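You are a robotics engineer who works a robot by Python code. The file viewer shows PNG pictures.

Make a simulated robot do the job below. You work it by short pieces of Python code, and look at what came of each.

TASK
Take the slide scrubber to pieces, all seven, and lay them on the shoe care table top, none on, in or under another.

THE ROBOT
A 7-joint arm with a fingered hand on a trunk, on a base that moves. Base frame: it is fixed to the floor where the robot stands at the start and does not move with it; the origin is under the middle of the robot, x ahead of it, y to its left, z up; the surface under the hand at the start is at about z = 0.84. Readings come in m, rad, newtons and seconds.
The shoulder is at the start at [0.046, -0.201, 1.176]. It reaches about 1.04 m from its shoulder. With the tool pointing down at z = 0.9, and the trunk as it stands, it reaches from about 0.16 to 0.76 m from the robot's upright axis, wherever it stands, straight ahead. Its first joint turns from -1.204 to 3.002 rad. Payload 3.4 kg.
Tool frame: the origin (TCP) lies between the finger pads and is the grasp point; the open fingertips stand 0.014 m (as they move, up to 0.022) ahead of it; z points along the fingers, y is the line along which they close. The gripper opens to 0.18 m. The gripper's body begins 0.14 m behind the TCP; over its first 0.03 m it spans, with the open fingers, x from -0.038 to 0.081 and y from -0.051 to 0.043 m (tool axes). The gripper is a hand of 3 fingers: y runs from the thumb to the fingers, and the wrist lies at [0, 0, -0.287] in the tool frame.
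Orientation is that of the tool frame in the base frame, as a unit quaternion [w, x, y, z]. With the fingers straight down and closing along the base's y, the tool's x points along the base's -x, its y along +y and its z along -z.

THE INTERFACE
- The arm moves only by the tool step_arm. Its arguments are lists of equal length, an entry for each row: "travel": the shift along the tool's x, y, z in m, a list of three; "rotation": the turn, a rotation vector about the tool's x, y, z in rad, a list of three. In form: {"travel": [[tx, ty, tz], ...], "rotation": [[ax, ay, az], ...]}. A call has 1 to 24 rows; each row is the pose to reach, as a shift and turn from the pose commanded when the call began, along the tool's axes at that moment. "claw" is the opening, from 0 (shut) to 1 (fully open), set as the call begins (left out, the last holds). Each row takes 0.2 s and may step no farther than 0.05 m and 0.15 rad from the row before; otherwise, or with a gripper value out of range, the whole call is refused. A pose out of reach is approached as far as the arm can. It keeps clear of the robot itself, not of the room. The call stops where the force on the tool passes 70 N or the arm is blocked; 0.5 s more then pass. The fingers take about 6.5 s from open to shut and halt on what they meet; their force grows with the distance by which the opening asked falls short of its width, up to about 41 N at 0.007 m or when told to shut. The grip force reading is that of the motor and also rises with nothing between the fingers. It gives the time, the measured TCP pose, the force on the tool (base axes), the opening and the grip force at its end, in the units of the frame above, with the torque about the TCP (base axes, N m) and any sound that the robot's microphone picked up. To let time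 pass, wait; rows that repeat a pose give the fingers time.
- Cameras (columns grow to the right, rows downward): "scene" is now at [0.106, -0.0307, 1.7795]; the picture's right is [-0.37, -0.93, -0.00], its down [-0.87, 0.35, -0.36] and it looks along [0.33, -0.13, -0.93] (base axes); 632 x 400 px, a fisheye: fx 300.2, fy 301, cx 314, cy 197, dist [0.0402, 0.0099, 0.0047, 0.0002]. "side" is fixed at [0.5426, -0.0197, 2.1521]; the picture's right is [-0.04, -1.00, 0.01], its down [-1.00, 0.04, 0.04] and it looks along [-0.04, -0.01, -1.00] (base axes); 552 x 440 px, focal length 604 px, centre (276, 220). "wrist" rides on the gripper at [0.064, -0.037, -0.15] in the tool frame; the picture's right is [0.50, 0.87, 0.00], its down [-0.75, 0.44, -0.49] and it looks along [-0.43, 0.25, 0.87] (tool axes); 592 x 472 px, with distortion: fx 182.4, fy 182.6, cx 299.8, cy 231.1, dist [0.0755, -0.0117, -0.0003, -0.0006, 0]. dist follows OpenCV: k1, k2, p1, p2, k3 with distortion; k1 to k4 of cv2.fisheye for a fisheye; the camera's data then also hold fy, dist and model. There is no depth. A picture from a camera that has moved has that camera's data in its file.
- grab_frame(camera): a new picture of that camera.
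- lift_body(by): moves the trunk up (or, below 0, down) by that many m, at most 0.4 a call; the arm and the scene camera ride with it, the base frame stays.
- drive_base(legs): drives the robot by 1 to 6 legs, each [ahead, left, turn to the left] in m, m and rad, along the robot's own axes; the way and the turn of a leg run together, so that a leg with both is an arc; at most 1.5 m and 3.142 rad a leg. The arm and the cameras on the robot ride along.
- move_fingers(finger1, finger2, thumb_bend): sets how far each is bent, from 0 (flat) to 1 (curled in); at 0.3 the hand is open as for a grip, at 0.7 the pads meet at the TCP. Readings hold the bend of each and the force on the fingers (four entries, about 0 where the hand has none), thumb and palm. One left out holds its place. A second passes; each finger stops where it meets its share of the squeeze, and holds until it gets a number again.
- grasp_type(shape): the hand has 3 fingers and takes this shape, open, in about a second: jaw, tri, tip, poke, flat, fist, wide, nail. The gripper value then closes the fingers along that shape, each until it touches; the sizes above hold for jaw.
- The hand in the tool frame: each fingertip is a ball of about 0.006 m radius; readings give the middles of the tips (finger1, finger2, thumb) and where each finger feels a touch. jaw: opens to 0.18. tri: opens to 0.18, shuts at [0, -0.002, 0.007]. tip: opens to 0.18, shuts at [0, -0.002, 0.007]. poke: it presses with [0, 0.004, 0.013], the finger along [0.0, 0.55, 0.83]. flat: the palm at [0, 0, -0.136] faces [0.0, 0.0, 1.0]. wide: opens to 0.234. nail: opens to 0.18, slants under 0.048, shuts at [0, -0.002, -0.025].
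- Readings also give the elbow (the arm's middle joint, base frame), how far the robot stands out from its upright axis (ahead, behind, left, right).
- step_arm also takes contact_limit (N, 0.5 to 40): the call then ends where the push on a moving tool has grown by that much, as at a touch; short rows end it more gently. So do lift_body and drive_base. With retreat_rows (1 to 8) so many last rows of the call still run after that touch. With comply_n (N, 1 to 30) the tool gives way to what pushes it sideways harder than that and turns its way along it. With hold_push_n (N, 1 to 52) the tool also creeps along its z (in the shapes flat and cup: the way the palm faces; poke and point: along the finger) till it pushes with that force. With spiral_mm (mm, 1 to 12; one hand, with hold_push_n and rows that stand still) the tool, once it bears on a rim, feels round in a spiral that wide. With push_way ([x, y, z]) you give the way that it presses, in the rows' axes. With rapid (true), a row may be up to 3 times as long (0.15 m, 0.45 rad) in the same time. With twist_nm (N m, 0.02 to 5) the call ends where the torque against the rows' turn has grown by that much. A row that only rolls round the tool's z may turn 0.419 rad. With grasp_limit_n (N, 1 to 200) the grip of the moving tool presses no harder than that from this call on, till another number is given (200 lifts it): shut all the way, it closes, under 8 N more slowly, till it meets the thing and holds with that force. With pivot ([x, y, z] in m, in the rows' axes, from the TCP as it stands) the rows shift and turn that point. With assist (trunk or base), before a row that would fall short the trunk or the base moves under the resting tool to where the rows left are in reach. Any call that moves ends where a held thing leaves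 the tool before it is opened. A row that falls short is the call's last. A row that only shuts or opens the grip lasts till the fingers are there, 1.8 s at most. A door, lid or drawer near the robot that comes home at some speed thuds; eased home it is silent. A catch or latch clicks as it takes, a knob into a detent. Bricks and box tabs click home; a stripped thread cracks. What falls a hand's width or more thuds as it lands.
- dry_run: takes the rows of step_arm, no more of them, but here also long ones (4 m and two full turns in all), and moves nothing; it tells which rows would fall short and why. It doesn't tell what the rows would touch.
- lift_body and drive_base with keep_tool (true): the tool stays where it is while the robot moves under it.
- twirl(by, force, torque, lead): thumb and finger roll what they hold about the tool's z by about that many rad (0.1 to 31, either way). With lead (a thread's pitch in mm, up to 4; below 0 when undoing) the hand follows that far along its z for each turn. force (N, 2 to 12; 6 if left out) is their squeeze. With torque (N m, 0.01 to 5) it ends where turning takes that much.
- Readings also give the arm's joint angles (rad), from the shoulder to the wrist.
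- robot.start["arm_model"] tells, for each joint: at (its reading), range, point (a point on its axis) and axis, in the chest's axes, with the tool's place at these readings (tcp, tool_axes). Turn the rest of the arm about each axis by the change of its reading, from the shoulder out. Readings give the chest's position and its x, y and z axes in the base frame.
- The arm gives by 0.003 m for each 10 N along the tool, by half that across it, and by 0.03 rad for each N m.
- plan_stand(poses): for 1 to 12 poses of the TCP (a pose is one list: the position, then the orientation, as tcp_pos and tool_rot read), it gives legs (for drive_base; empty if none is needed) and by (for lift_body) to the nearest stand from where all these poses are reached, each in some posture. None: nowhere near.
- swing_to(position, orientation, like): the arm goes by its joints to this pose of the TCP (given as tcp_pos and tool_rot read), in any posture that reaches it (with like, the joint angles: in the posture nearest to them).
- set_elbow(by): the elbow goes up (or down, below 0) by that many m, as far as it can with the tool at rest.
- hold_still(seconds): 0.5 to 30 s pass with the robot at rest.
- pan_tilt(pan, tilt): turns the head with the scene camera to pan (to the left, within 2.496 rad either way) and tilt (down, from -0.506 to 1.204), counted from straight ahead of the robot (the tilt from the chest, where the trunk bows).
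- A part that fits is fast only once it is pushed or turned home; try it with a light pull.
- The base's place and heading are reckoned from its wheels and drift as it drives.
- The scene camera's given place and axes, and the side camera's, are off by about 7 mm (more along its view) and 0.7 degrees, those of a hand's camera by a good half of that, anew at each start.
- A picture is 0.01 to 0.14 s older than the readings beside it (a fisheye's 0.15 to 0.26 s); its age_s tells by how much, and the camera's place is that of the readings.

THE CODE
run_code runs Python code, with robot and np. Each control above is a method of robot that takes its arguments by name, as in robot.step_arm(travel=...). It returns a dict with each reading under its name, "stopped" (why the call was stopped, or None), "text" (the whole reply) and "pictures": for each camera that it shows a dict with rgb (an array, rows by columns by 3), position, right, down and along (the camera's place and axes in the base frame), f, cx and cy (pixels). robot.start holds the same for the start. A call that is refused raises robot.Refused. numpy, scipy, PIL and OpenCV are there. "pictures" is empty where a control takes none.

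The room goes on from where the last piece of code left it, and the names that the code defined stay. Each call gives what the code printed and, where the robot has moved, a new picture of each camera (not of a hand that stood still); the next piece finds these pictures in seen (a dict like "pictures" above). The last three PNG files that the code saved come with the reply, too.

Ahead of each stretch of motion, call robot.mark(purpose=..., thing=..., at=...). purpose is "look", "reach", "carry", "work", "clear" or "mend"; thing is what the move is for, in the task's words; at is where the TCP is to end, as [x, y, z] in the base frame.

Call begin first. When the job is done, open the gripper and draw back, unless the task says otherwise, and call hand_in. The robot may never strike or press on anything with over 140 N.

Request:
begin()

```text
The code runs in /workdir/runs/start0.
time_s: 0.0
tcp_pos: [0.4098, -0.3093, 1.1406]
tool_rot: [0.0, 0.001, 1.0, 0.001]
force: [0.2, -0.4, -0.5]
wrist_torque: [-0.01, 0.04, -0.03]
width: 0.1801
gripper_force: 0.2
shape: jaw
bend: [0.3, 0.3, 0.3]
finger forces: [0.0, 0.1, 0.0, 0.0, 0.0, 0.0]
fingertips: [[0.0827, 0.0478, 0.0072], [-0.0824, 0.0481, 0.0071], [-0.0001, -0.0961, 0.0073]]
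joint angles: [0.019, 2.311, 0.262, 1.873, -0.826, 1.489, 1.97]
elbow: [0.0971, -0.4792, 1.44]
trunk travel left (down, up): [-0.283, 0.259]
robot x, y, heading: [-0.0026, 0.0019, 0.002]
stands out: [0.502, 0.256, 0.239, 0.571]
chest position: [0.0286, -0.005, 1.1768]
chest axes: [[0.996, 0.0004, -0.0896], [0.0, 1.0, 0.005], [0.0896, -0.005, 0.996]]
head pan, tilt: [-0.379, 1.201]
at 0 s; pictures: scene, wrist, side
```

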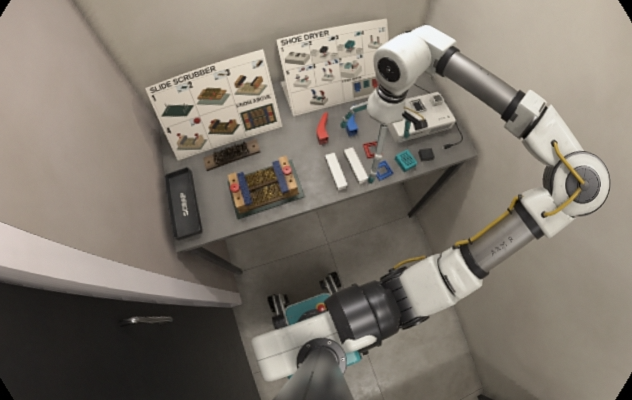

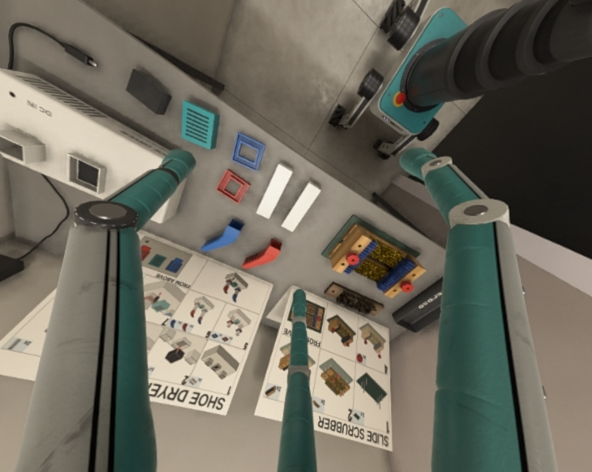

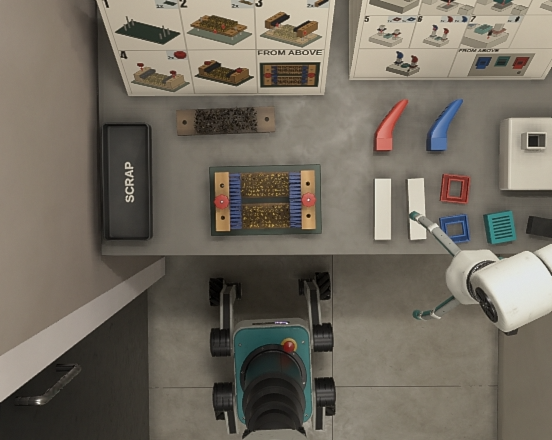

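```python
from PIL import Image
import cv2
print(robot.start.keys())
P=robot.start['pictures']
for k,v in P.items():
    print(k,{a:b for a,b in v.items() if a!='rgb'}, v['rgb'].shape)
def crop(p,box,s,name):
    im=Image.fromarray(p['rgb'] if isinstance(p,dict) else p).crop(box)
    im=im.resize((int(im.width*s),int(im.height*s)),Image.LANCZOS); im.save(name)
crop(P['side'],(160,90,350,260),6,'a.png')
crop(P['scene'],(135,40,315,230),6,'b.png')
crop(P['side'],(95,0,345,105),5,'c.png')
print(robot.start['arm_model'])
```

```text
dict_keys(['stopped', 'text', 'time_s', 'tcp_pos', 'tool_rot', 'force', 'wrist_torque', 'width', 'gripper_force', 'shape', 'bend', 'finger forces', 'fingertips', 'joint angles', 'elbow', 'trunk travel left (down, up)', 'robot x, y, heading', 'stands out', 'chest position', 'chest axes', 'head pan, tilt', 'pictures', 'arm_model'])
scene {'position': array([ 0.106 , -0.0307,  1.7795]), 'right': array([-0.3705, -0.9288, -0.0038]), 'down': array([-0.8665,  0.3471, -0.3587]), 'along': array([ 0.3346, -0.1296, -0.9334]), 'f': 300.2, 'cx': 314.0, 'cy': 197.0, 'fy': 301.0, 'dist': array([0.0402, 0.0099, 0.0047, 0.0002]), 'model': 'fisheye', 'age_s': 0.222} (400, 632, 3)
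wrist {'position': array([ 0.3466, -0.3456,  1.2913]), 'right': array([-0.4992,  0.8665,  0.0014]), 'down': array([0.7541, 0.4336, 0.4931]), 'along': array([ 0.4266,  0.2472, -0.87  ]), 'f': 182.4, 'cx': 299.8, 'cy': 231.1, 'fy': 182.6, 'dist': array([ 0.0755, -0.0117, -0.0003, -0.0006,  0.    ]), 'model': 'radial', 'age_s': 0.04} (472, 592, 3)
side {'position': array([ 0.5426, -0.0197,  2.1521]), 'right': array([-0.0405, -0.9991,  0.0103]), 'down': array([-0.9984,  0.0409,  0.0388]), 'along': array([-0.0391, -0.0087, -0.9992]), 'f': 604.4, 'cx': 276.0, 'cy': 220.0, 'age_s': 0.022} (440, 552, 3)
{'at': [0.01868, 2.31151, 0.26145, 1.87361, -0.82502, 1.48824, 1.97117], 'range': [[-1.15192, 2.96706], [-0.40143, 2.56563], [-2.56563, 2.56563], [0.03491, 2.51327], [-2.86234, 2.86234], [-2.00713, 2.00713], [-3.00197, 3.00197]], 'point': [[0.0173, -0.1202, 0.001], [0.0173, -0.1951, 0.0014], [0.0157, -0.2799, 0.0797], [0.0427, -0.4721, 0.2692], [0.1563, -0.4491, 0.2918], [0.3535, -0.2947, 0.2884], [0.3585, -0.2952, 0.2336]], 'axis': [[-0.0004, -1.0, 0.005], [-0.9998, 0.0003, -0.0208], [-0.0143, -0.7346, 0.6784], [-0.2729, 0.6555, 0.7041], [0.9224, 0.3861, -0.0019], [-0.3858, 0.9215, -0.0438], [0.0912, -0.0091, -0.9958]], 'slides': [False, False, False, False, False, False, False], 'tcp': [0.3797, -0.2973, 0.0024], 'tool_axes': [[-0.9958, 0.0017, -0.0912], [0.0025, 1.0, -0.0089], [0.0912, -0.0091, -0.9958]]}
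at 0 s; pictures: a.png, b.png, c.png
```

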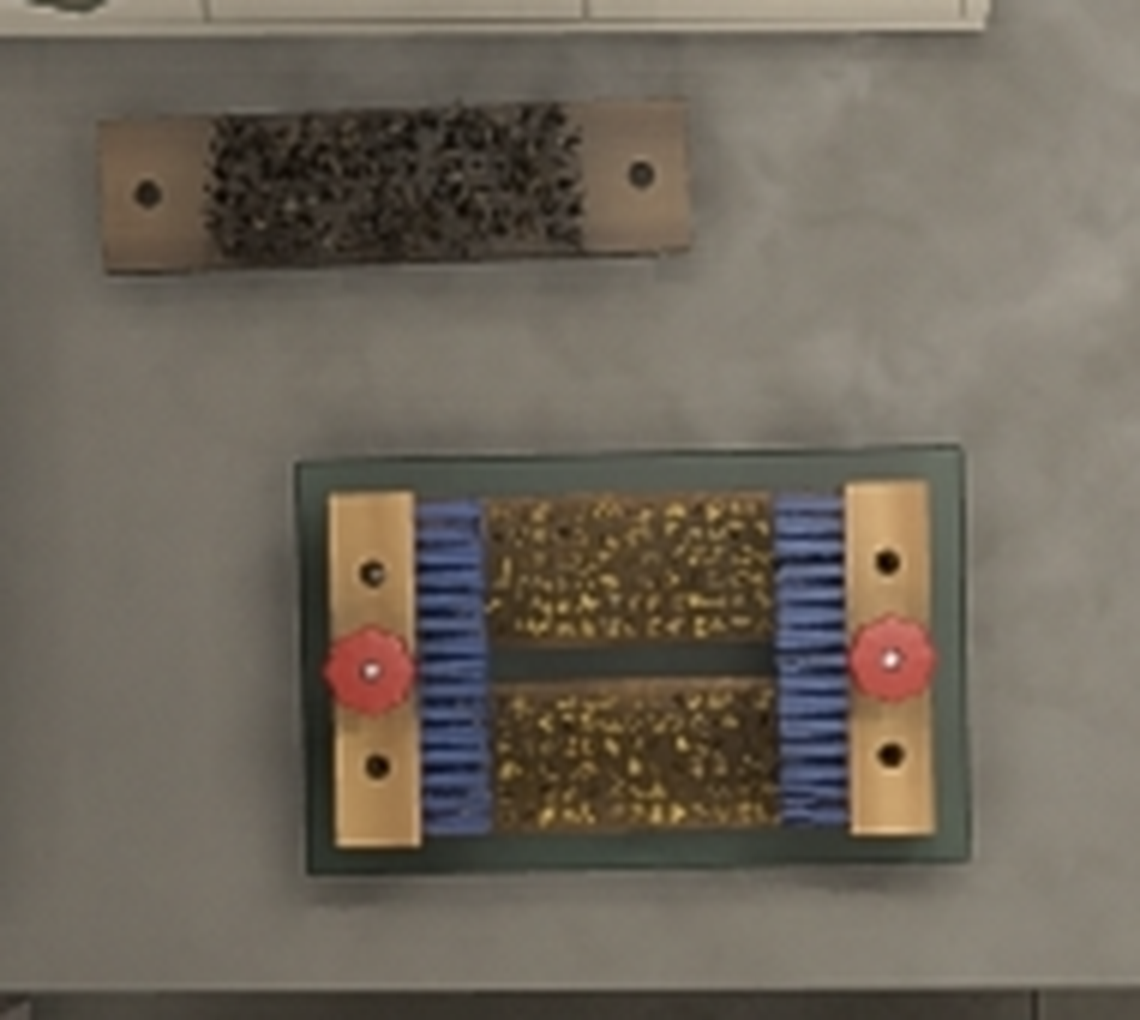

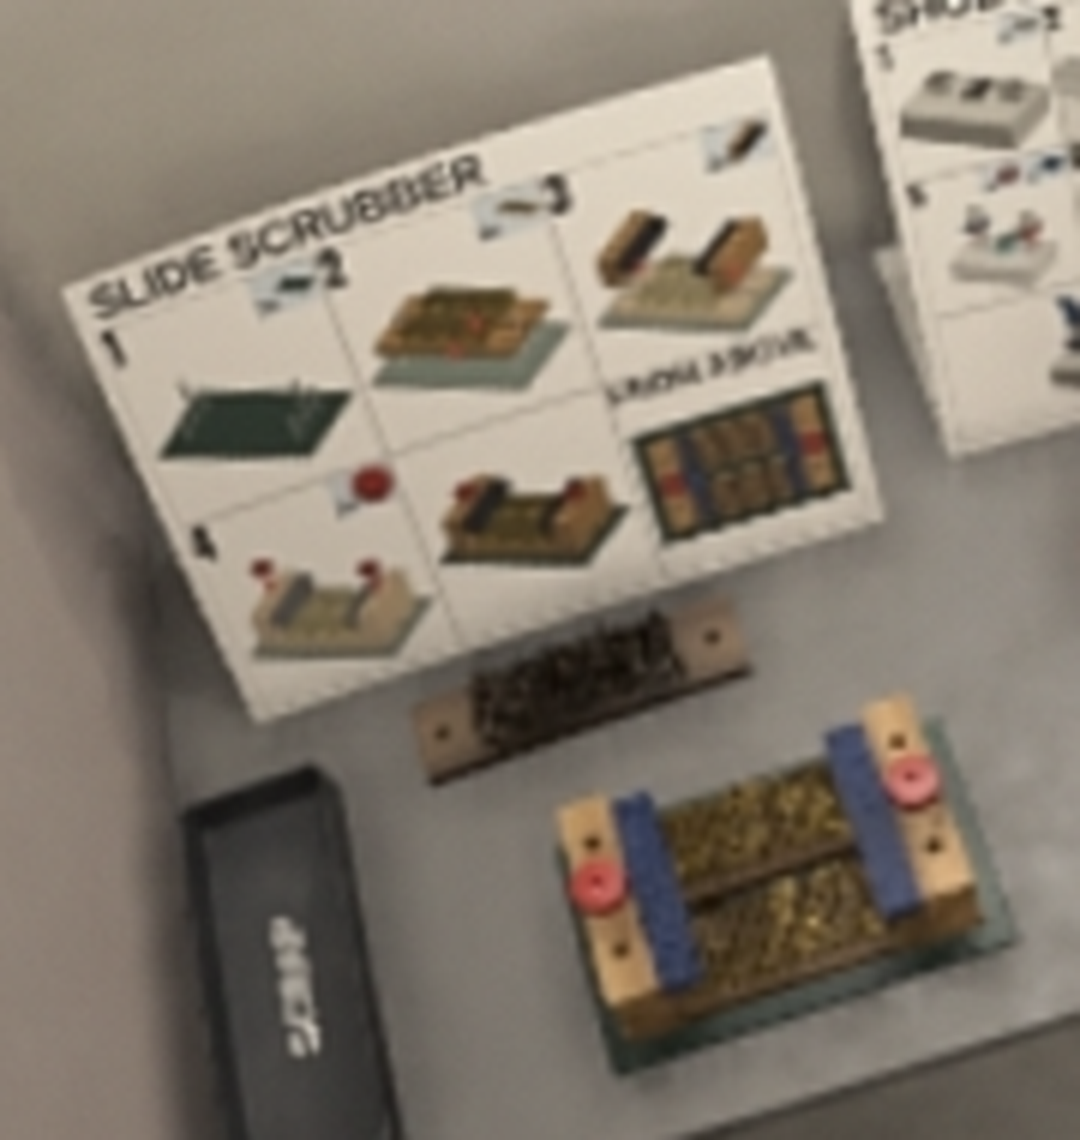

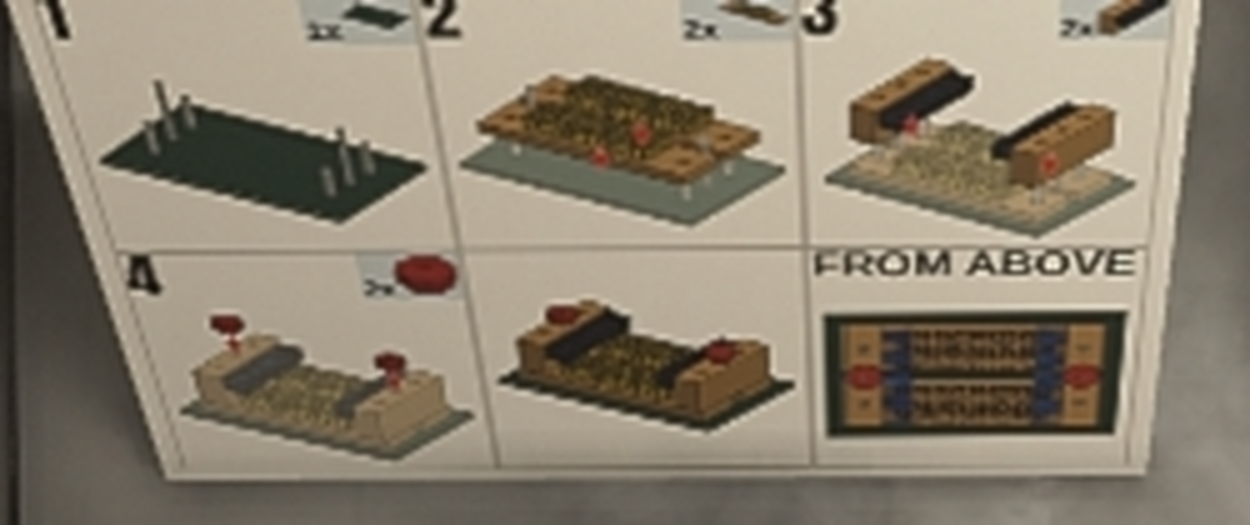

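```python
from scipy.spatial.transform import Rotation as Rot
def ray(p,uv):
    K=np.array([[p['f'],0,p['cx']],[0,p.get('fy',p['f']),p['cy']],[0,0,1.]])
    pt=np.array([[uv]],float)
    if p.get('model')=='fisheye':
        n=cv2.fisheye.undistortPoints(pt,K,np.array(p['dist']))[0,0]
    elif p.get('dist') is not None:
        n=cv2.undistortPointsIter(pt,K,np.array(p['dist']),None,None,(3,100,1e-9))[0,0]
    else:
        n=[(uv[0]-p['cx'])/p['f'],(uv[1]-p['cy'])/p['f']]
    d=n[0]*np.array(p['right'])+n[1]*np.array(p['down'])+np.array(p['along'])
    return np.array(p['position']),d/np.linalg.norm(d)
def proj(p,X):
    X=np.atleast_2d(np.array(X,float))-p['position']
    c=np.stack([X@p['right'],X@p['down'],X@p['along']],1)
    K=np.array([[p['f'],0,p['cx']],[0,p.get('fy',p['f']),p['cy']],[0,0,1.]])
    if p.get('model')=='fisheye':
        return cv2.fisheye.projectPoints(c[None],np.zeros(3),np.zeros(3),K,np.array(p['dist']))[0][0]
    d=p.get('dist'); d=np.zeros(5) if d is None else np.array(d)
    return cv2.projectPoints(c,np.zeros(3),np.zeros(3),K,d)[0][:,0]
def onz(p,uv,z):
    o,d=ray(p,uv); return o+d*(z-o[2])/d[2]
def tri(obs):
    A=np.zeros((3,3));b=np.zeros(3);rs=[]
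    for p,uv in obs:
        o,d=ray(p,uv);M=np.eye(3)-np.outer(d,d);A+=M;b+=M@o;rs.append((o,M))
    X=np.linalg.solve(A,b)
    return X,[float(np.linalg.norm(M@(X-o))) for o,M in rs]
np.set_printoptions(precision=4,suppress=True)
fr={c:[robot.grab_frame(camera=c)['pictures'][c] for i in range(6)] for c in ['side','scene','wrist']}
A0={}
for c in fr:
    print(c,np.abs(fr[c][0]['rgb'].astype(float)-fr[c][1]['rgb']).mean())
    A0[c]=dict(fr[c][0]);A0[c]['rgb']=np.mean([f['rgb'] for f in fr[c]],0).round().astype(np.uint8)
crop(A0['wrist'],(310,200,440,330),8,'a.png')
crop(A0['scene'],(215,140,315,230),11,'b.png')
crop(A0['side'],(90,70,552,270),3,'c.png')
```

```text
side 0.8008220794905577
scene 0.7995239978902954
wrist 4.905574801496412
at 0 s; pictures: a.png, b.png, c.png
```

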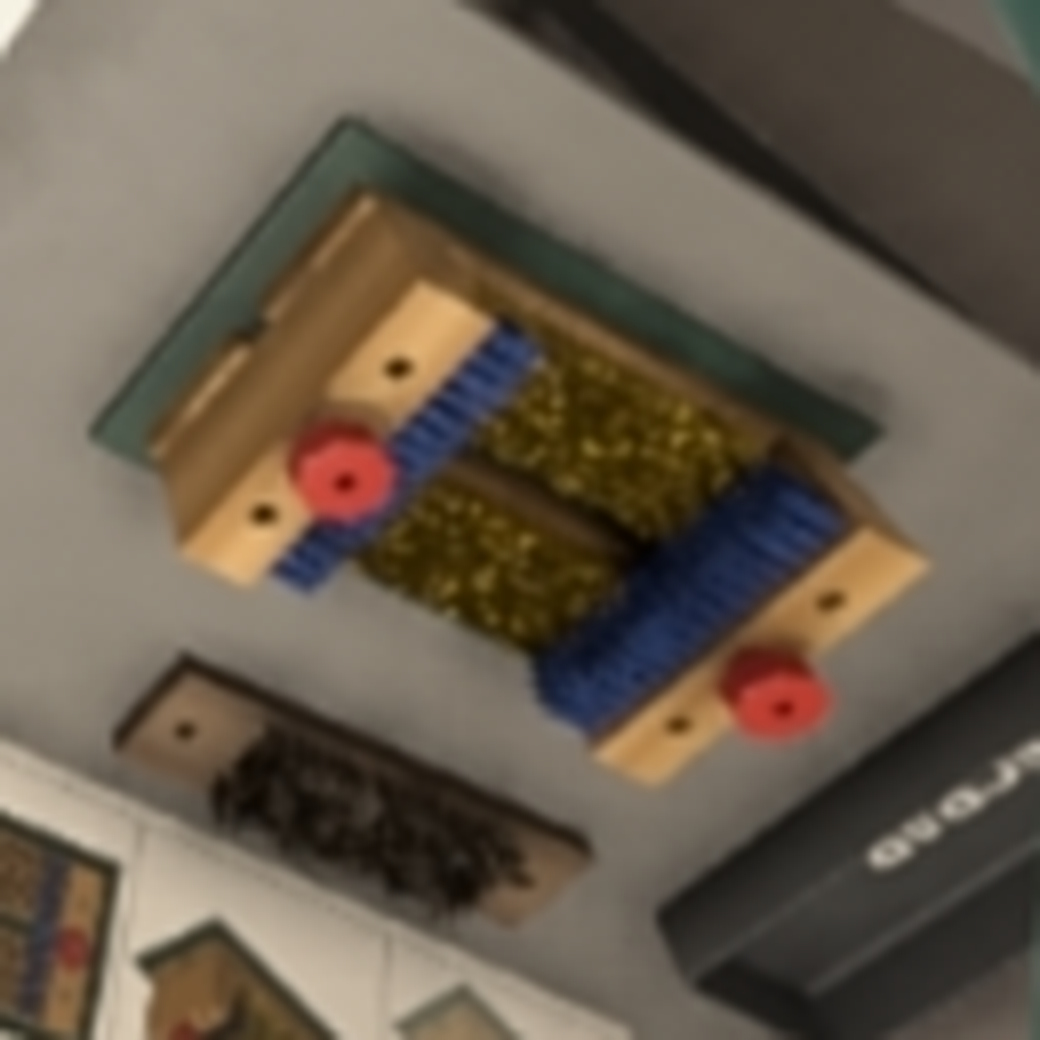

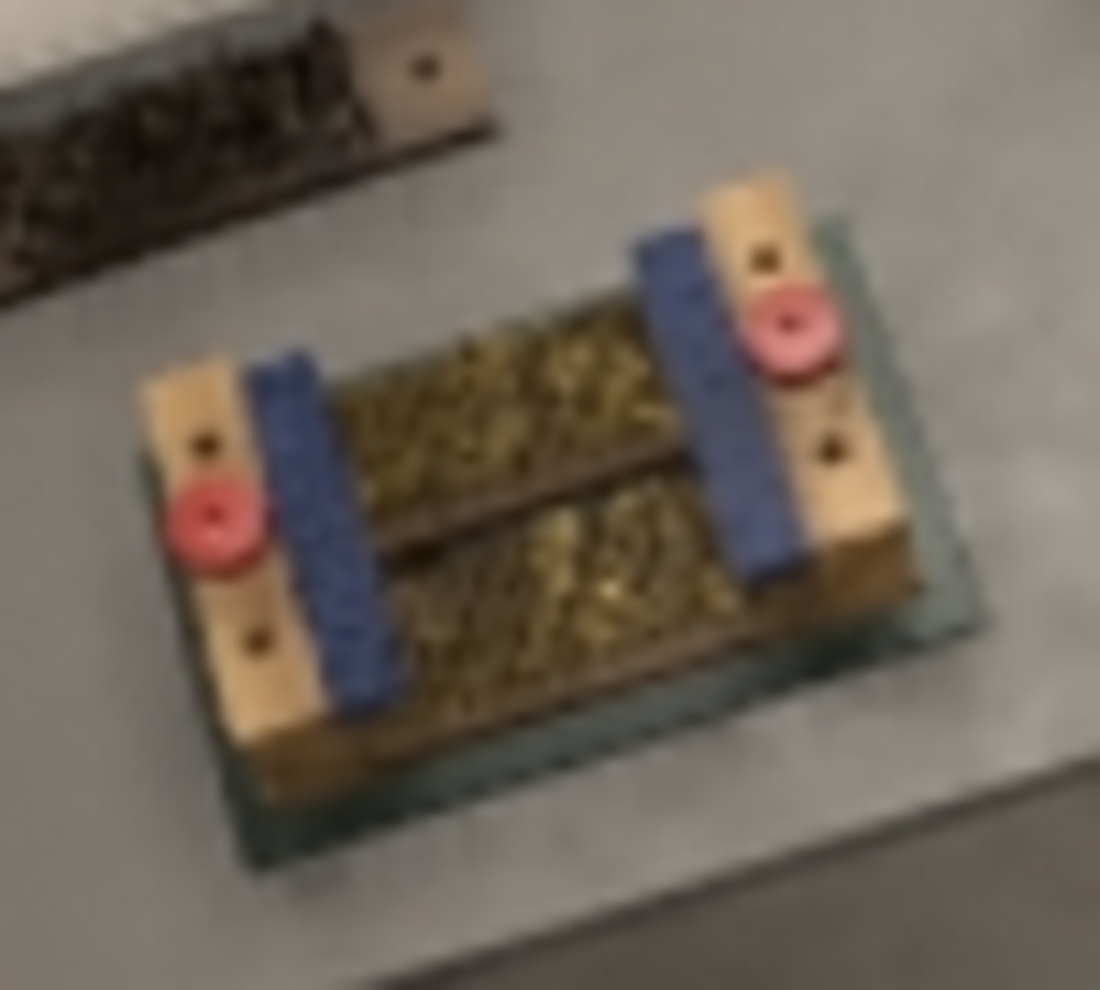

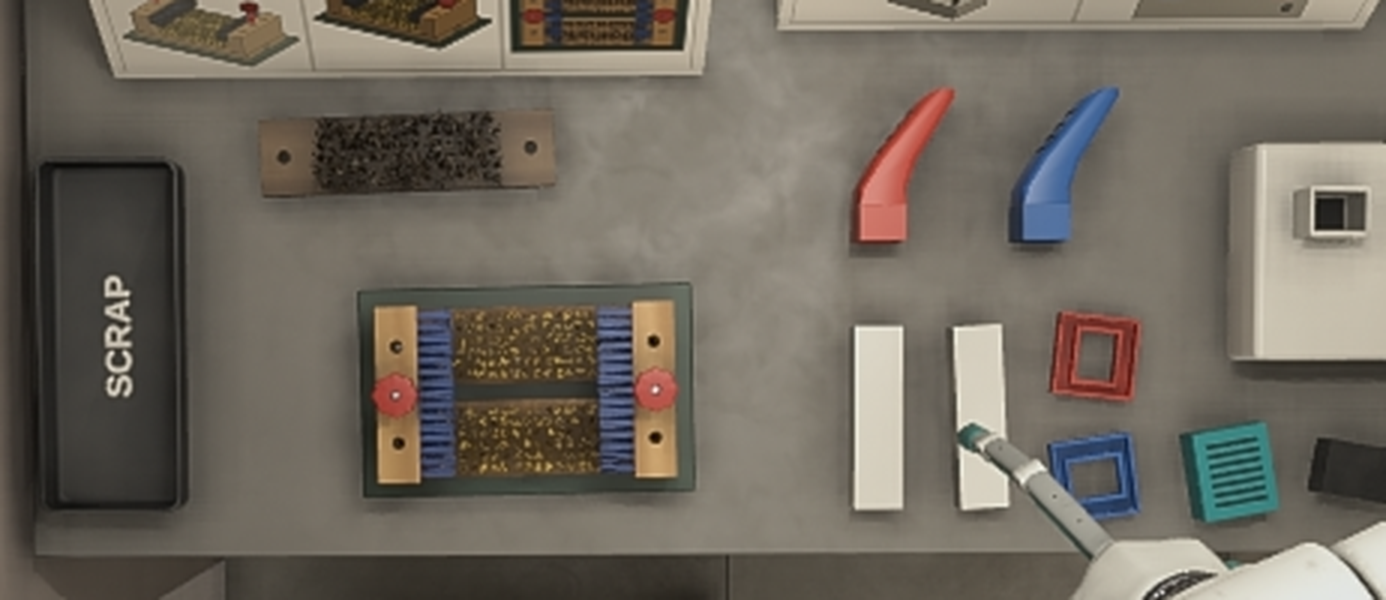

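```python
from scipy.optimize import least_squares
def cv_(o,s,d): return {k:(o[0]+v[0]/s-.5,o[1]+v[1]/s-.5) for k,v in d.items()}
o_side=cv_((160,90),6,dict(nR=(890,659),nL=(371,670),hRf=(887,561),hRn=(891,754),hLf=(372,573),hLn=(376,766),pfl=(296,462),pfr=(963,446),pnr=(971,861),pnl=(307,874),
 Rfl=(845,483),Rfr=(928,481),Rnr=(934,833),Rnl=(852,835),Lfl=(330,493),Lfr=(413,491),Lnr=(420,846),Lnl=(336,847),oR=(641,174)))
o_scene=cv_((215,140),11,dict(nR=(790,322),nL=(213,516),hRf=(765,260),hRn=(831,449),hLf=(205,444),hLn=(259,640),pfr=(845,212),pnr=(990,622),pnl=(252,868),
 Rfl=(697,190),Rfr=(783,168),Rnr=(906,522),Rnl=(812,548),Lfl=(140,382),Lfr=(230,355),Lnr=(328,712),Lnl=(238,742),oR=(425,68)))
o_wr=cv_((310,200),8,dict(nR=(346,481),nL=(783,708),hRn=(399,368),hRf=(263,514),hLn=(831,601),hLf=(679,724),pnr=(347,120),pfr=(90,435),pnl=(884,432),
 Rnr=(425,279),Rnl=(497,320),Rfr=(181,549),Rfl=(247,588),Lnl=(930,566),Lnr=(865,527),Lfl=(655,787),Lfr=(592,745),oR=(185,731)))
for k in o_scene:
    X,r=tri([(A0['side'],o_side[k]),(A0['scene'],o_scene[k]),(A0['wrist'],o_wr[k])]);print(k,X,np.array(r)*1000)
crop(A0['wrist'],(110,50,340,280),5,'a.png')
crop(A0['scene'],(300,95,470,215),7,'b.png')
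crop(A0['side'],(360,85,552,265),6,'c.png')
```

```text
nR [ 0.5289 -0.0974  0.9376] [5.3108 4.8091 5.2541]
nL [0.5313 0.0755 0.9422] [6.3543 4.8757 6.7749]
hRf [ 0.562  -0.0987  0.9179] [5.3829 5.3907 4.9317]
hRn [ 0.496  -0.097   0.9187] [5.5883 4.1638 5.4015]
hLf [0.5642 0.0747 0.9232] [6.3624 5.7205 6.5813]
hLn [0.4986 0.0761 0.9237] [6.7076 5.2407 6.995 ]
pfr [ 0.6028 -0.1323  0.8514] [5.9507 6.7087 6.1897]
pnr [ 0.4542 -0.1281  0.8518] [5.5274 3.4675 5.4917]
pnl [0.4587 0.1068 0.8595] [7.289  5.5179 7.7206]
Rfl [ 0.5891 -0.0864  0.9209] [5.4621 6.1157 5.2636]
Rfr [ 0.5883 -0.1136  0.918 ] [5.5124 5.5677 5.7581]
Rnr [ 0.4679 -0.1099  0.9173] [6.0611 3.6892 5.5354]
Rnl [ 0.4688 -0.0823  0.9182] [5.6406 3.2804 5.7137]
Lfl [0.5912 0.0879 0.924 ] [6.6823 5.8915 6.9893]
Lfr [0.5906 0.0604 0.9196] [6.8964 5.9253 7.8875]
Lnr [0.471  0.0629 0.9229] [6.373  4.4419 6.4662]
Lnl [0.4719 0.0905 0.9238] [6.6881 5.2294 6.424 ]
oR [ 0.7029 -0.0215  0.8603] [6.0734 7.3371 5.7597]
at 0 s; pictures: a.png, b.png, c.png
```

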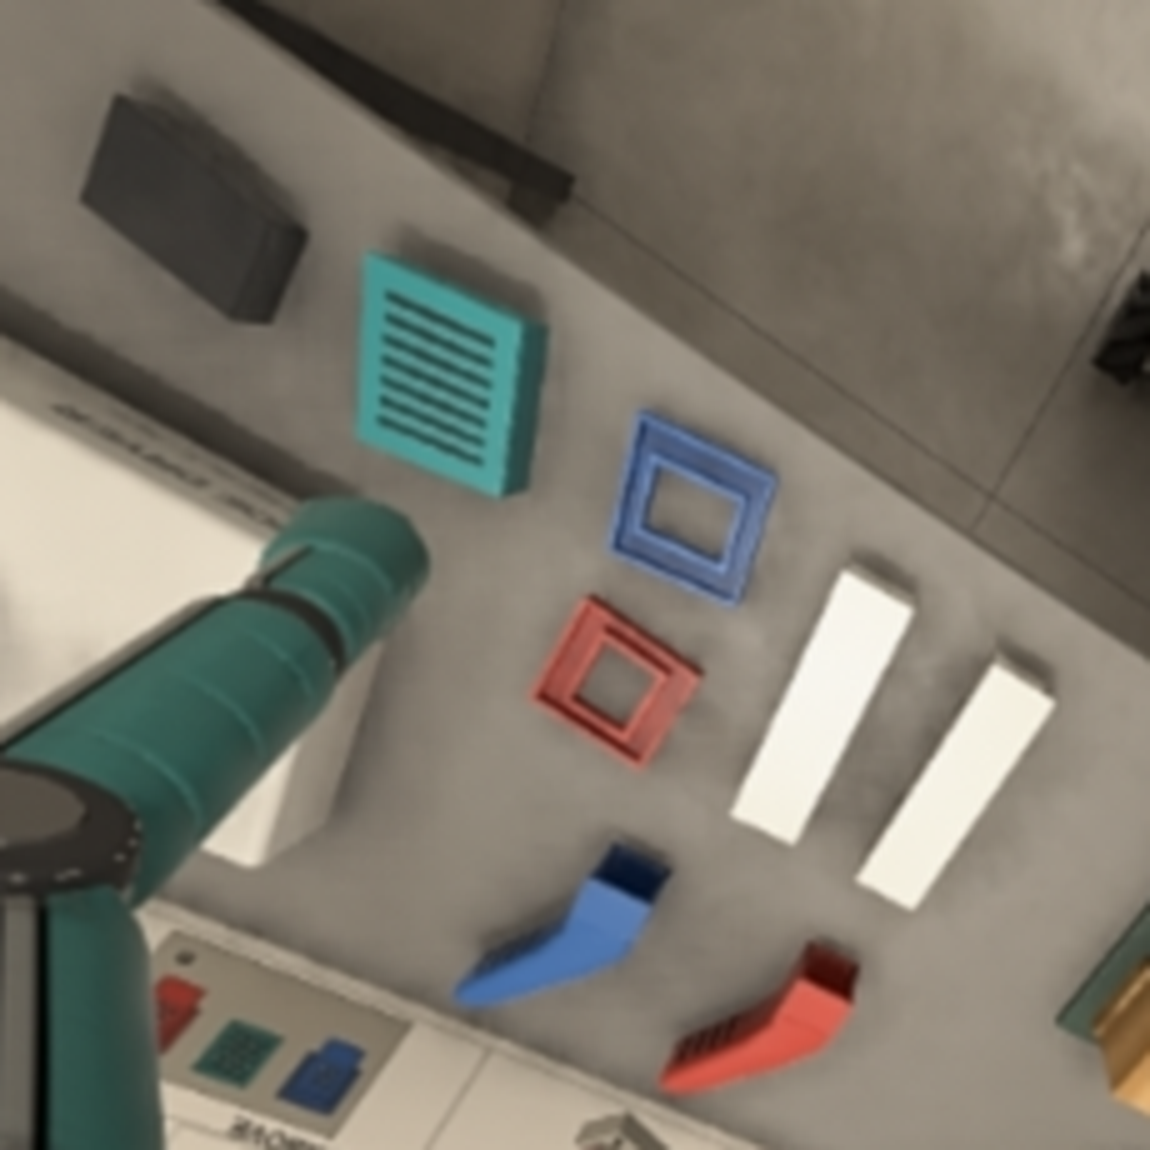

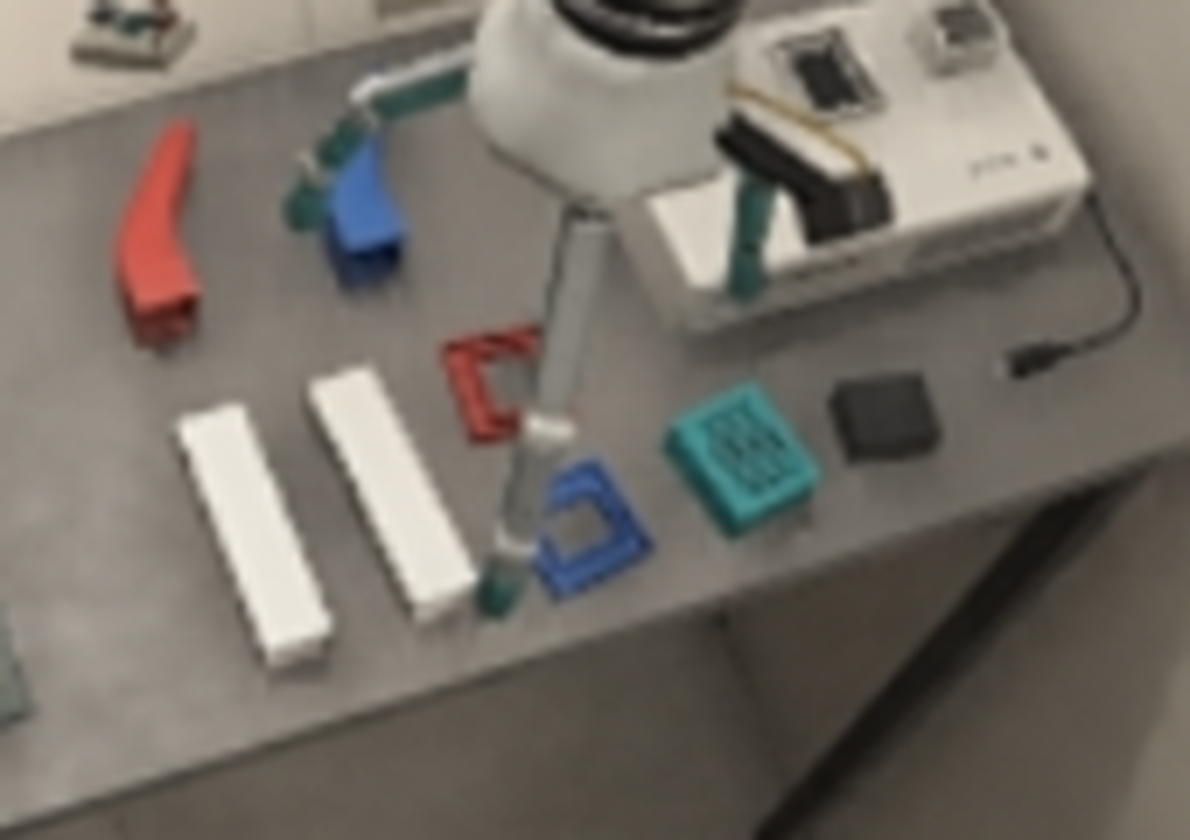

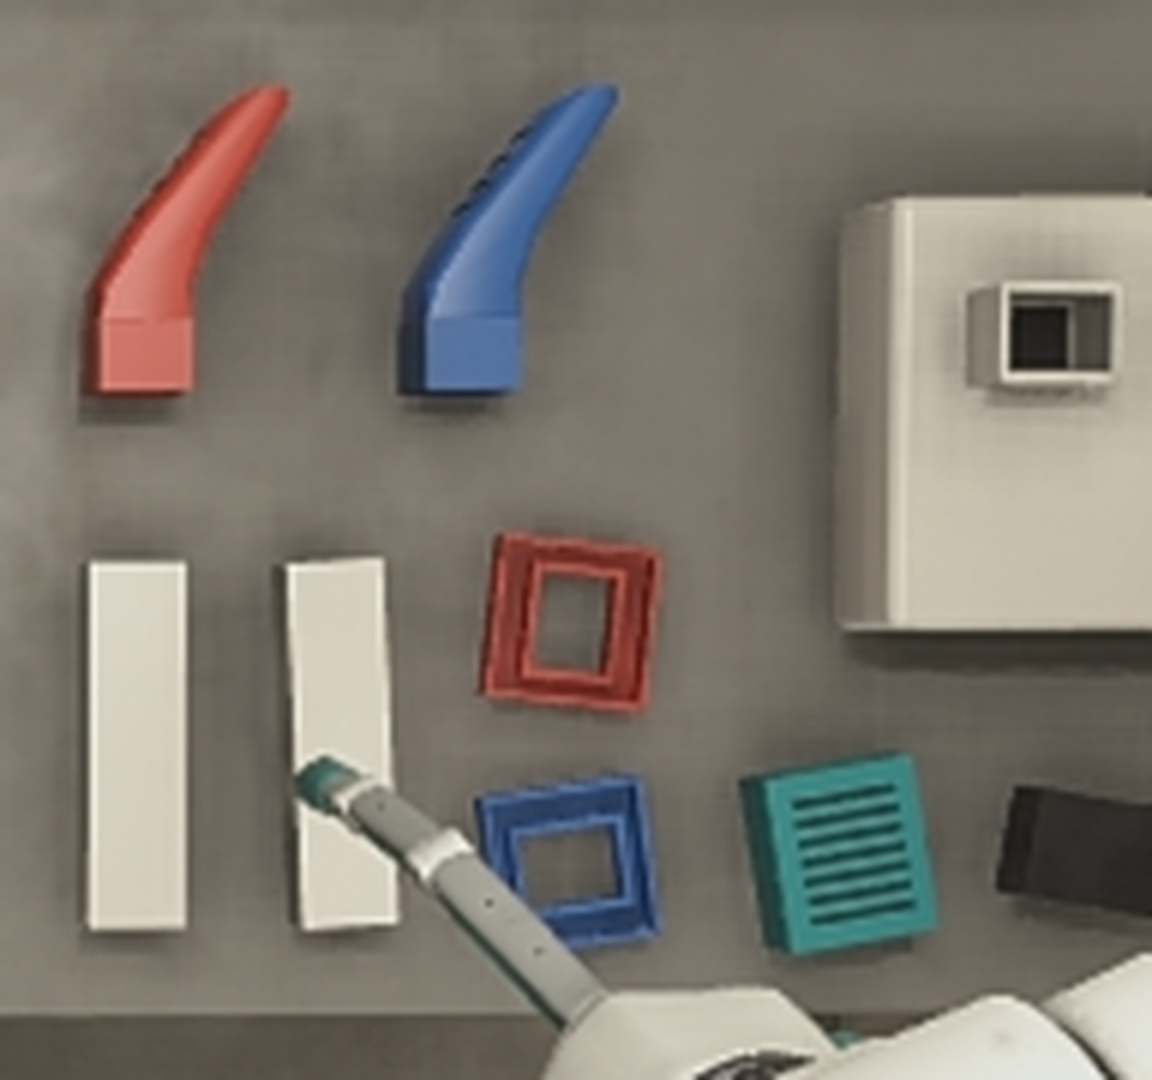

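```python
def multi(items,name,s):
    ims=[Image.fromarray(p['rgb']).crop(b).resize((int((b[2]-b[0])*s),int((b[3]-b[1])*s)),Image.LANCZOS) for p,b in items]
    W=sum(i.width for i in ims);H=max(i.height for i in ims);o=Image.new('RGB',(W,H));x=0
    for i in ims:o.paste(i,(x,0));x+=i.width
    o.save(name)
multi([(A0['wrist'],(160,140,200,180)),(A0['wrist'],(395,140,435,180)),(A0['wrist'],(280,280,320,320)),(A0['side'],(400,295,440,335))],'a.png',10)
def Rq(q): return Rot.from_quat([q[1],q[2],q[3],q[0]])
def qR(R): x,y,z,w=R.as_quat(); return [w,x,y,z]
s=robot.start
tips=np.array(s['tcp_pos'])+Rq(s['tool_rot']).apply(s['fingertips'])
for c in A0: print(c,proj(A0[c],tips))
```

```text
side [[416.8476 317.3654]
 [413.8145 220.4862]
 [499.8252 265.544 ]]
scene [[370.5578 180.1634]
 [342.4303 126.0456]
 [405.0594 135.085 ]]
wrist [[403.2468 160.865 ]
 [299.8308 288.4159]
 [194.7006 160.1443]]
at 0 s; pictures: a.png
```

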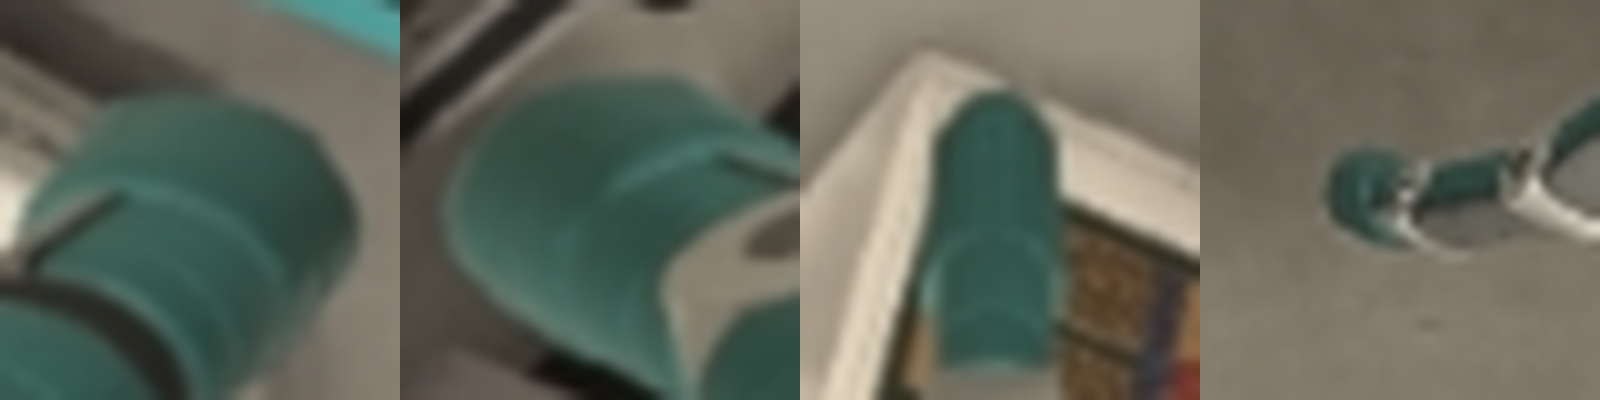

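```python
o_side.update(cv_((360,85),6,dict(w1fl=(90,562),w1fr=(186,562),w1nr=(186,929),w1nl=(88,929),w2fl=(287,564),w2fr=(384,558),w2nr=(399,923),w2nl=(303,928),
 tfl=(762,776),tfr=(912,753),tnr=(938,930),tnl=(788,955),rl=(100,391),rr=(192,391),bl=(428,391),br=(520,391))))
o_wr.update(cv_((110,50),5,dict(w1nr=(997,665),w1nl=(1055,704),w1fl=(912,910),w1fr=(857,880),w2nr=(845,568),w2nl=(914,608),w2fl=(793,845),w2fr=(731,815),
 tnr=(367,252),tnl=(524,320),tfl=(499,498),tfr=(356,436),rr=(797,977),rl=(851,1003),br=(589,876),bl=(652,906))))
o_scene.update(cv_((300,95),7,dict(w1fl=(178,419),w1fr=(241,402),w1nr=(332,624),w1nl=(266,648),w2fl=(308,383),w2fr=(368,366),w2nr=(476,580),w2nl=(414,602),
 tfl=(669,425),tfr=(752,384),tnr=(820,470),tnl=(735,517),rl=(138,308),rr=(199,291),bl=(343,250),br=(403,234))))
views=[('side',A0['side'],o_side),('scene',A0['scene'],o_scene),('wrist',A0['wrist'],o_wr)]
known=[('side',A0['side'],tips[0],(416.5,314.5),2.5),('side',A0['side'],tips[1],(412.8,214.8+2),2.5),
       ('scene',A0['scene'],tips[0],(370.5,179.8),1.5),('scene',A0['scene'],tips[1],(342.8,124.8),1.5),('scene',A0['scene'],tips[2],(405.9,134.9),1.5)]
levels=[['nR','nL'],['hRf','hRn','hLf','hLn','Rfl','Rfr','Rnr','Rnl','Lfl','Lfr','Lnr','Lnl'],['pfr','pnr','pnl','pfl'],['w1fl','w1fr','w1nr','w1nl','w2fl','w2fr','w2nr','w2nl'],['tfl','tfr','tnr','tnl'],['rl','rr','bl','br']]
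def corr(p,c):
    M=np.stack([p['right'],p['down'],p['along']],1); U,_,V=np.linalg.svd(M);M=U@V
    M2=M@Rot.from_rotvec(c[3:]).as_matrix()
    q=dict(p);q['position']=p['position']+M@c[:3];q['right'],q['down'],q['along']=M2.T
    return q
CAM=['side','scene','wrist']
def BA(views,known,levels,zprior={},verbose=True):
    names=sorted({k for _,_,o in views for k in o})
    X0=[]
    for n in names:
        ob=[(p,o[n]) for _,p,o in views if n in o]
        X0.append(tri(ob)[0] if len(ob)>1 else onz(*ob[0],0.85))
    ix={n:i for i,n in enumerate(names)}
    sig=np.array([[.004,.004,.007,.007,.007,.007]]*2+[[.0025,.0025,.004,.004,.004,.004]])
    def f(x):
        C=x[:18].reshape(3,6);X=x[18:].reshape(-1,3);r=[(C/sig).ravel()]
        for c,p,o in views:
            q=corr(p,C[CAM.index(c)]);ks=list(o)
            r.append(((proj(q,X[[ix[k] for k in ks]])-np.array([o[k] for k in ks]))/0.5).ravel())
        for c,p,Y,uv,s in known: r.append((proj(corr(p,C[CAM.index(c)]),Y)[0]-uv)/s)
        for L in levels:
            z=X[[ix[k] for k in L if k in ix],2];r.append((z-z.mean())/0.0005)
        for k,(z,s) in zprior.items(): r.append([(X[ix[k],2]-z)/s])
        return np.concatenate(r)
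    sol=least_squares(f,np.r_[np.zeros(18),np.ravel(X0)],loss='soft_l1',f_scale=2,x_scale=0.005)
    C=sol.x[:18].reshape(3,6);X=sol.x[18:].reshape(-1,3)
    sd=np.sqrt(np.diag(np.linalg.pinv(sol.jac.T@sol.jac)))[18:].reshape(-1,3)
    if verbose:
        print(C,'rms',np.sqrt(np.mean(sol.fun**2)))
        for n in names:print(n,X[ix[n]],sd[ix[n]])
    return dict(zip(CAM,C)),{n:X[ix[n]] for n in names}
CC,PT=BA(views,known,levels)
```

```text
[[ 0.0002  0.0014  0.0034 -0.006   0.002   0.0003]
 [ 0.0008  0.0021 -0.0072 -0.0001 -0.0024 -0.0125]
 [ 0.0004 -0.0002  0.0071  0.0004 -0.0031  0.0036]] rms 0.4580765599193206
Lfl [0.5884 0.0883 0.92  ] [0.0032 0.0031 0.005 ]
Lfr [0.5872 0.0598 0.9197] [0.0031 0.0029 0.005 ]
Lnl [0.4692 0.0909 0.9199] [0.0027 0.003  0.005 ]
Lnr [0.4682 0.0628 0.9199] [0.0027 0.0029 0.005 ]
Rfl [ 0.5854 -0.0865  0.92  ] [0.0029 0.0023 0.005 ]
Rfr [ 0.5841 -0.1141  0.9199] [0.0029 0.0022 0.005 ]
Rnl [ 0.4655 -0.0836  0.9199] [0.0024 0.0022 0.005 ]
Rnr [ 0.4647 -0.1111  0.9199] [0.0024 0.0021 0.005 ]
bl [ 0.6177 -0.3614  0.8865] [0.003  0.0023 0.0053]
br [ 0.6165 -0.3936  0.8866] [0.003  0.0024 0.0053]
hLf [0.5612 0.0749 0.92  ] [0.003 0.003 0.005]
hLn [0.4958 0.0764 0.92  ] [0.0028 0.0029 0.005 ]
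hRf [ 0.5579 -0.0994  0.9199] [0.0028 0.0022 0.005 ]
hRn [ 0.4926 -0.0979  0.9199] [0.0025 0.0021 0.005 ]
nL [0.5285 0.0755 0.9389] [0.0029 0.0029 0.005 ]
nR [ 0.5252 -0.0981  0.9388] [0.0026 0.0021 0.005 ]
oR [ 0.6985 -0.0216  0.8604] [0.0037 0.0027 0.006 ]
pfl [0.6025 0.105  0.8553] [0.0034 0.0033 0.0056]
pfr [ 0.598  -0.1324  0.8553] [0.0031 0.0023 0.0056]
pnl [0.4558 0.1075 0.8553] [0.0028 0.0033 0.0056]
pnr [ 0.4507 -0.1291  0.8553] [0.0024 0.0021 0.0056]
rl [ 0.6221 -0.2483  0.8865] [0.003  0.0021 0.0053]
rr [ 0.6209 -0.2804  0.8865] [0.003  0.0022 0.0053]
tfl [ 0.4773 -0.4809  0.8715] [0.0025 0.0029 0.0059]
tfr [ 0.4836 -0.5336  0.8715] [0.0026 0.0032 0.0059]
tnl [ 0.414  -0.4885  0.8715] [0.0023 0.0029 0.0059]
tnr [ 0.4222 -0.5412  0.8716] [0.0024 0.0033 0.0059]
w1fl [ 0.563 -0.245  0.873] [0.0028 0.0021 0.0053]
w1fr [ 0.5615 -0.2783  0.873 ] [0.0028 0.0021 0.0053]
w1nl [ 0.4343 -0.2396  0.8731] [0.0023 0.002  0.0053]
w1nr [ 0.4328 -0.2732  0.8732] [0.0023 0.002  0.0053]
w2fl [ 0.5595 -0.3143  0.873 ] [0.0028 0.0021 0.0053]
w2fr [ 0.5598 -0.3478  0.873 ] [0.0028 0.0022 0.0053]
w2nl [ 0.4304 -0.3158  0.873 ] [0.0023 0.0021 0.0053]
w2nr [ 0.4307 -0.3493  0.873 ] [0.0023 0.0021 0.0053]
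at 0 s; pictures: none, as the robot has not moved
```

```python
def topmap(p,cam,z,name,xr=(0.38,0.80),yr=(-0.32,0.36),s=2000,grid=0.05):
    q=corr(p,CC[cam]);xs=np.arange(xr[1],xr[0],-1/s);ys=np.arange(yr[1],yr[0],-1/s)
    Xg,Yg=np.meshgrid(xs,ys,indexing='ij');uv=proj(q,np.c_[Xg.ravel(),Yg.ravel(),np.full(Xg.size,z)]).reshape(*Xg.shape,2).astype(np.float32)
    im=cv2.remap(q['rgb'],uv[...,0],uv[...,1],cv2.INTER_CUBIC);ov=im.copy()
    for x in np.arange(np.ceil(xr[0]/grid)*grid,xr[1],grid):
        r=int(round((xr[1]-x)*s));cv2.line(ov,(0,r),(im.shape[1],r),(0,255,255),1);cv2.putText(im,'%.2f'%x,(2,r-2),0,.45,(255,255,0),1);cv2.putText(ov,'%.2f'%x,(2,r-2),0,.45,(255,255,0),1)
    for y in np.arange(np.ceil(yr[0]/grid)*grid,yr[1],grid):
        c=int(round((yr[1]-y)*s));cv2.line(ov,(c,0),(c,im.shape[0]),(0,255,255),1);cv2.putText(im,'%.2f'%y,(c+2,12),0,.45,(255,255,0),1);cv2.putText(ov,'%.2f'%y,(c+2,12),0,.45,(255,255,0),1)
    Image.fromarray(cv2.addWeighted(im,.7,ov,.3,0)).save(name)
topmap(A0['side'],'side',0.845,'a.png')
crop(A0['side'],(125,50,200,95),14,'b.png')
last=robot.start
def Rdown(yaw): return Rot.from_euler('z',yaw)*Rq([0,0,1,0])
def show(r):
    global last; last=r
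    R=Rq(r['tool_rot']);e=(R*Rdown(0).inv()).as_rotvec()
    print('t',r['time_s'],'stop',r['stopped'],'| tcp',r['tcp_pos'],'rot',e.round(3),'F',r['force'],'T',r['wrist_torque'],'w',r['width'],'gf',r['gripper_force'])
    print('   tips',r['fingertips'],'ff',r['finger forces'],'bend',r['bend'])
    ex={k:v for k,v in r.items() if k not in robot.start}
    if ex: print('   ',ex)
    return r
def rows_path(pts,R1=None,v=0.035,w=0.11,n=None,blend=0.03,rot_span=(0,1),frm=None):
    frm=frm or last
    p0=np.array(frm['tcp_pos']);R0=Rq(frm['tool_rot']);R1=R0 if R1 is None else R1
    W=[p0]+[np.array(p,float) for p in pts];D=[W[0]]
    for i in range(1,len(W)-1):
        a,b,c=W[i-1:i+2];la=np.linalg.norm(a-b);lc=np.linalg.norm(c-b)
        s=b+(a-b)*min(blend,la/2)/la;e=b+(c-b)*min(blend,lc/2)/lc
        D+=[(1-t)**2*s+2*t*(1-t)*b+t*t*e for t in np.linspace(0,1,12)]
    D=np.array(D+[W[-1]]);S=np.r_[0,np.cumsum(np.linalg.norm(np.diff(D,axis=0),axis=1))]
    rv=(R0.inv()*R1).as_rotvec()
    if n is None: n=int(min(24,max(2,np.ceil(1.3*S[-1]/v),np.ceil(1.3*np.linalg.norm(rv)/w/(rot_span[1]-rot_span[0])))))
    t=(np.arange(n)+.5)/n;vel=np.minimum(1,np.minimum(t,1-t)/0.22);u=np.cumsum(vel)/vel.sum()
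    Pp=np.stack([np.interp(u*S[-1],S,D[:,k]) for k in range(3)],1)
    ur=np.clip((u-rot_span[0])/(rot_span[1]-rot_span[0]),0,1)
    return dict(travel=R0.inv().apply(Pp-p0).tolist(),rotation=(ur[:,None]*rv).tolist())
def go(pts,R1=None,v=0.035,w=0.11,n=None,blend=0.03,rot_span=(0,1),**kw):
    return show(robot.step_arm(**rows_path(pts,R1,v,w,n,blend,rot_span),**kw))
def avg(c,n=5):
    f=[robot.grab_frame(camera=c)['pictures'][c] for i in range(n)]
    a=dict(f[-1]);a['rgb']=np.mean([g['rgb'] for g in f],0).round().astype(np.uint8);return a
print(robot.dry_run(**rows_path([[0.525,-0.098,1.0],[0.525,-0.098,0.94]],Rdown(0)))['text'])
for poses in ([[0.528,0.075,0.94]+qR(Rdown(0)),[0.528,0.075,1.02]+qR(Rdown(0)),[0.69,-0.1,0.89]+qR(Rdown(0)),[0.69,-0.1,1.0]+qR(Rdown(0))],
              [[0.56,-0.01,0.87]+qR(Rdown(1.57)),[0.53,0.17,0.86]+qR(Rdown(0)),[0.56,-0.01,0.87]+qR(Rdown(-1.57))]):
    print(robot.plan_stand(poses=poses)['text'])
```

```text
every row is in reach
fingertips at the last pose, as now bent (base frame): [[0.441, -0.049, 0.934], [0.607, -0.049, 0.934], [0.524, -0.193, 0.934]]
legs: [[0.075, 0.0, 0.0]]
by: 0.0
legs: []
by: 0.0
at 0 s; pictures: scene, wrist, side, a.png, b.png
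```

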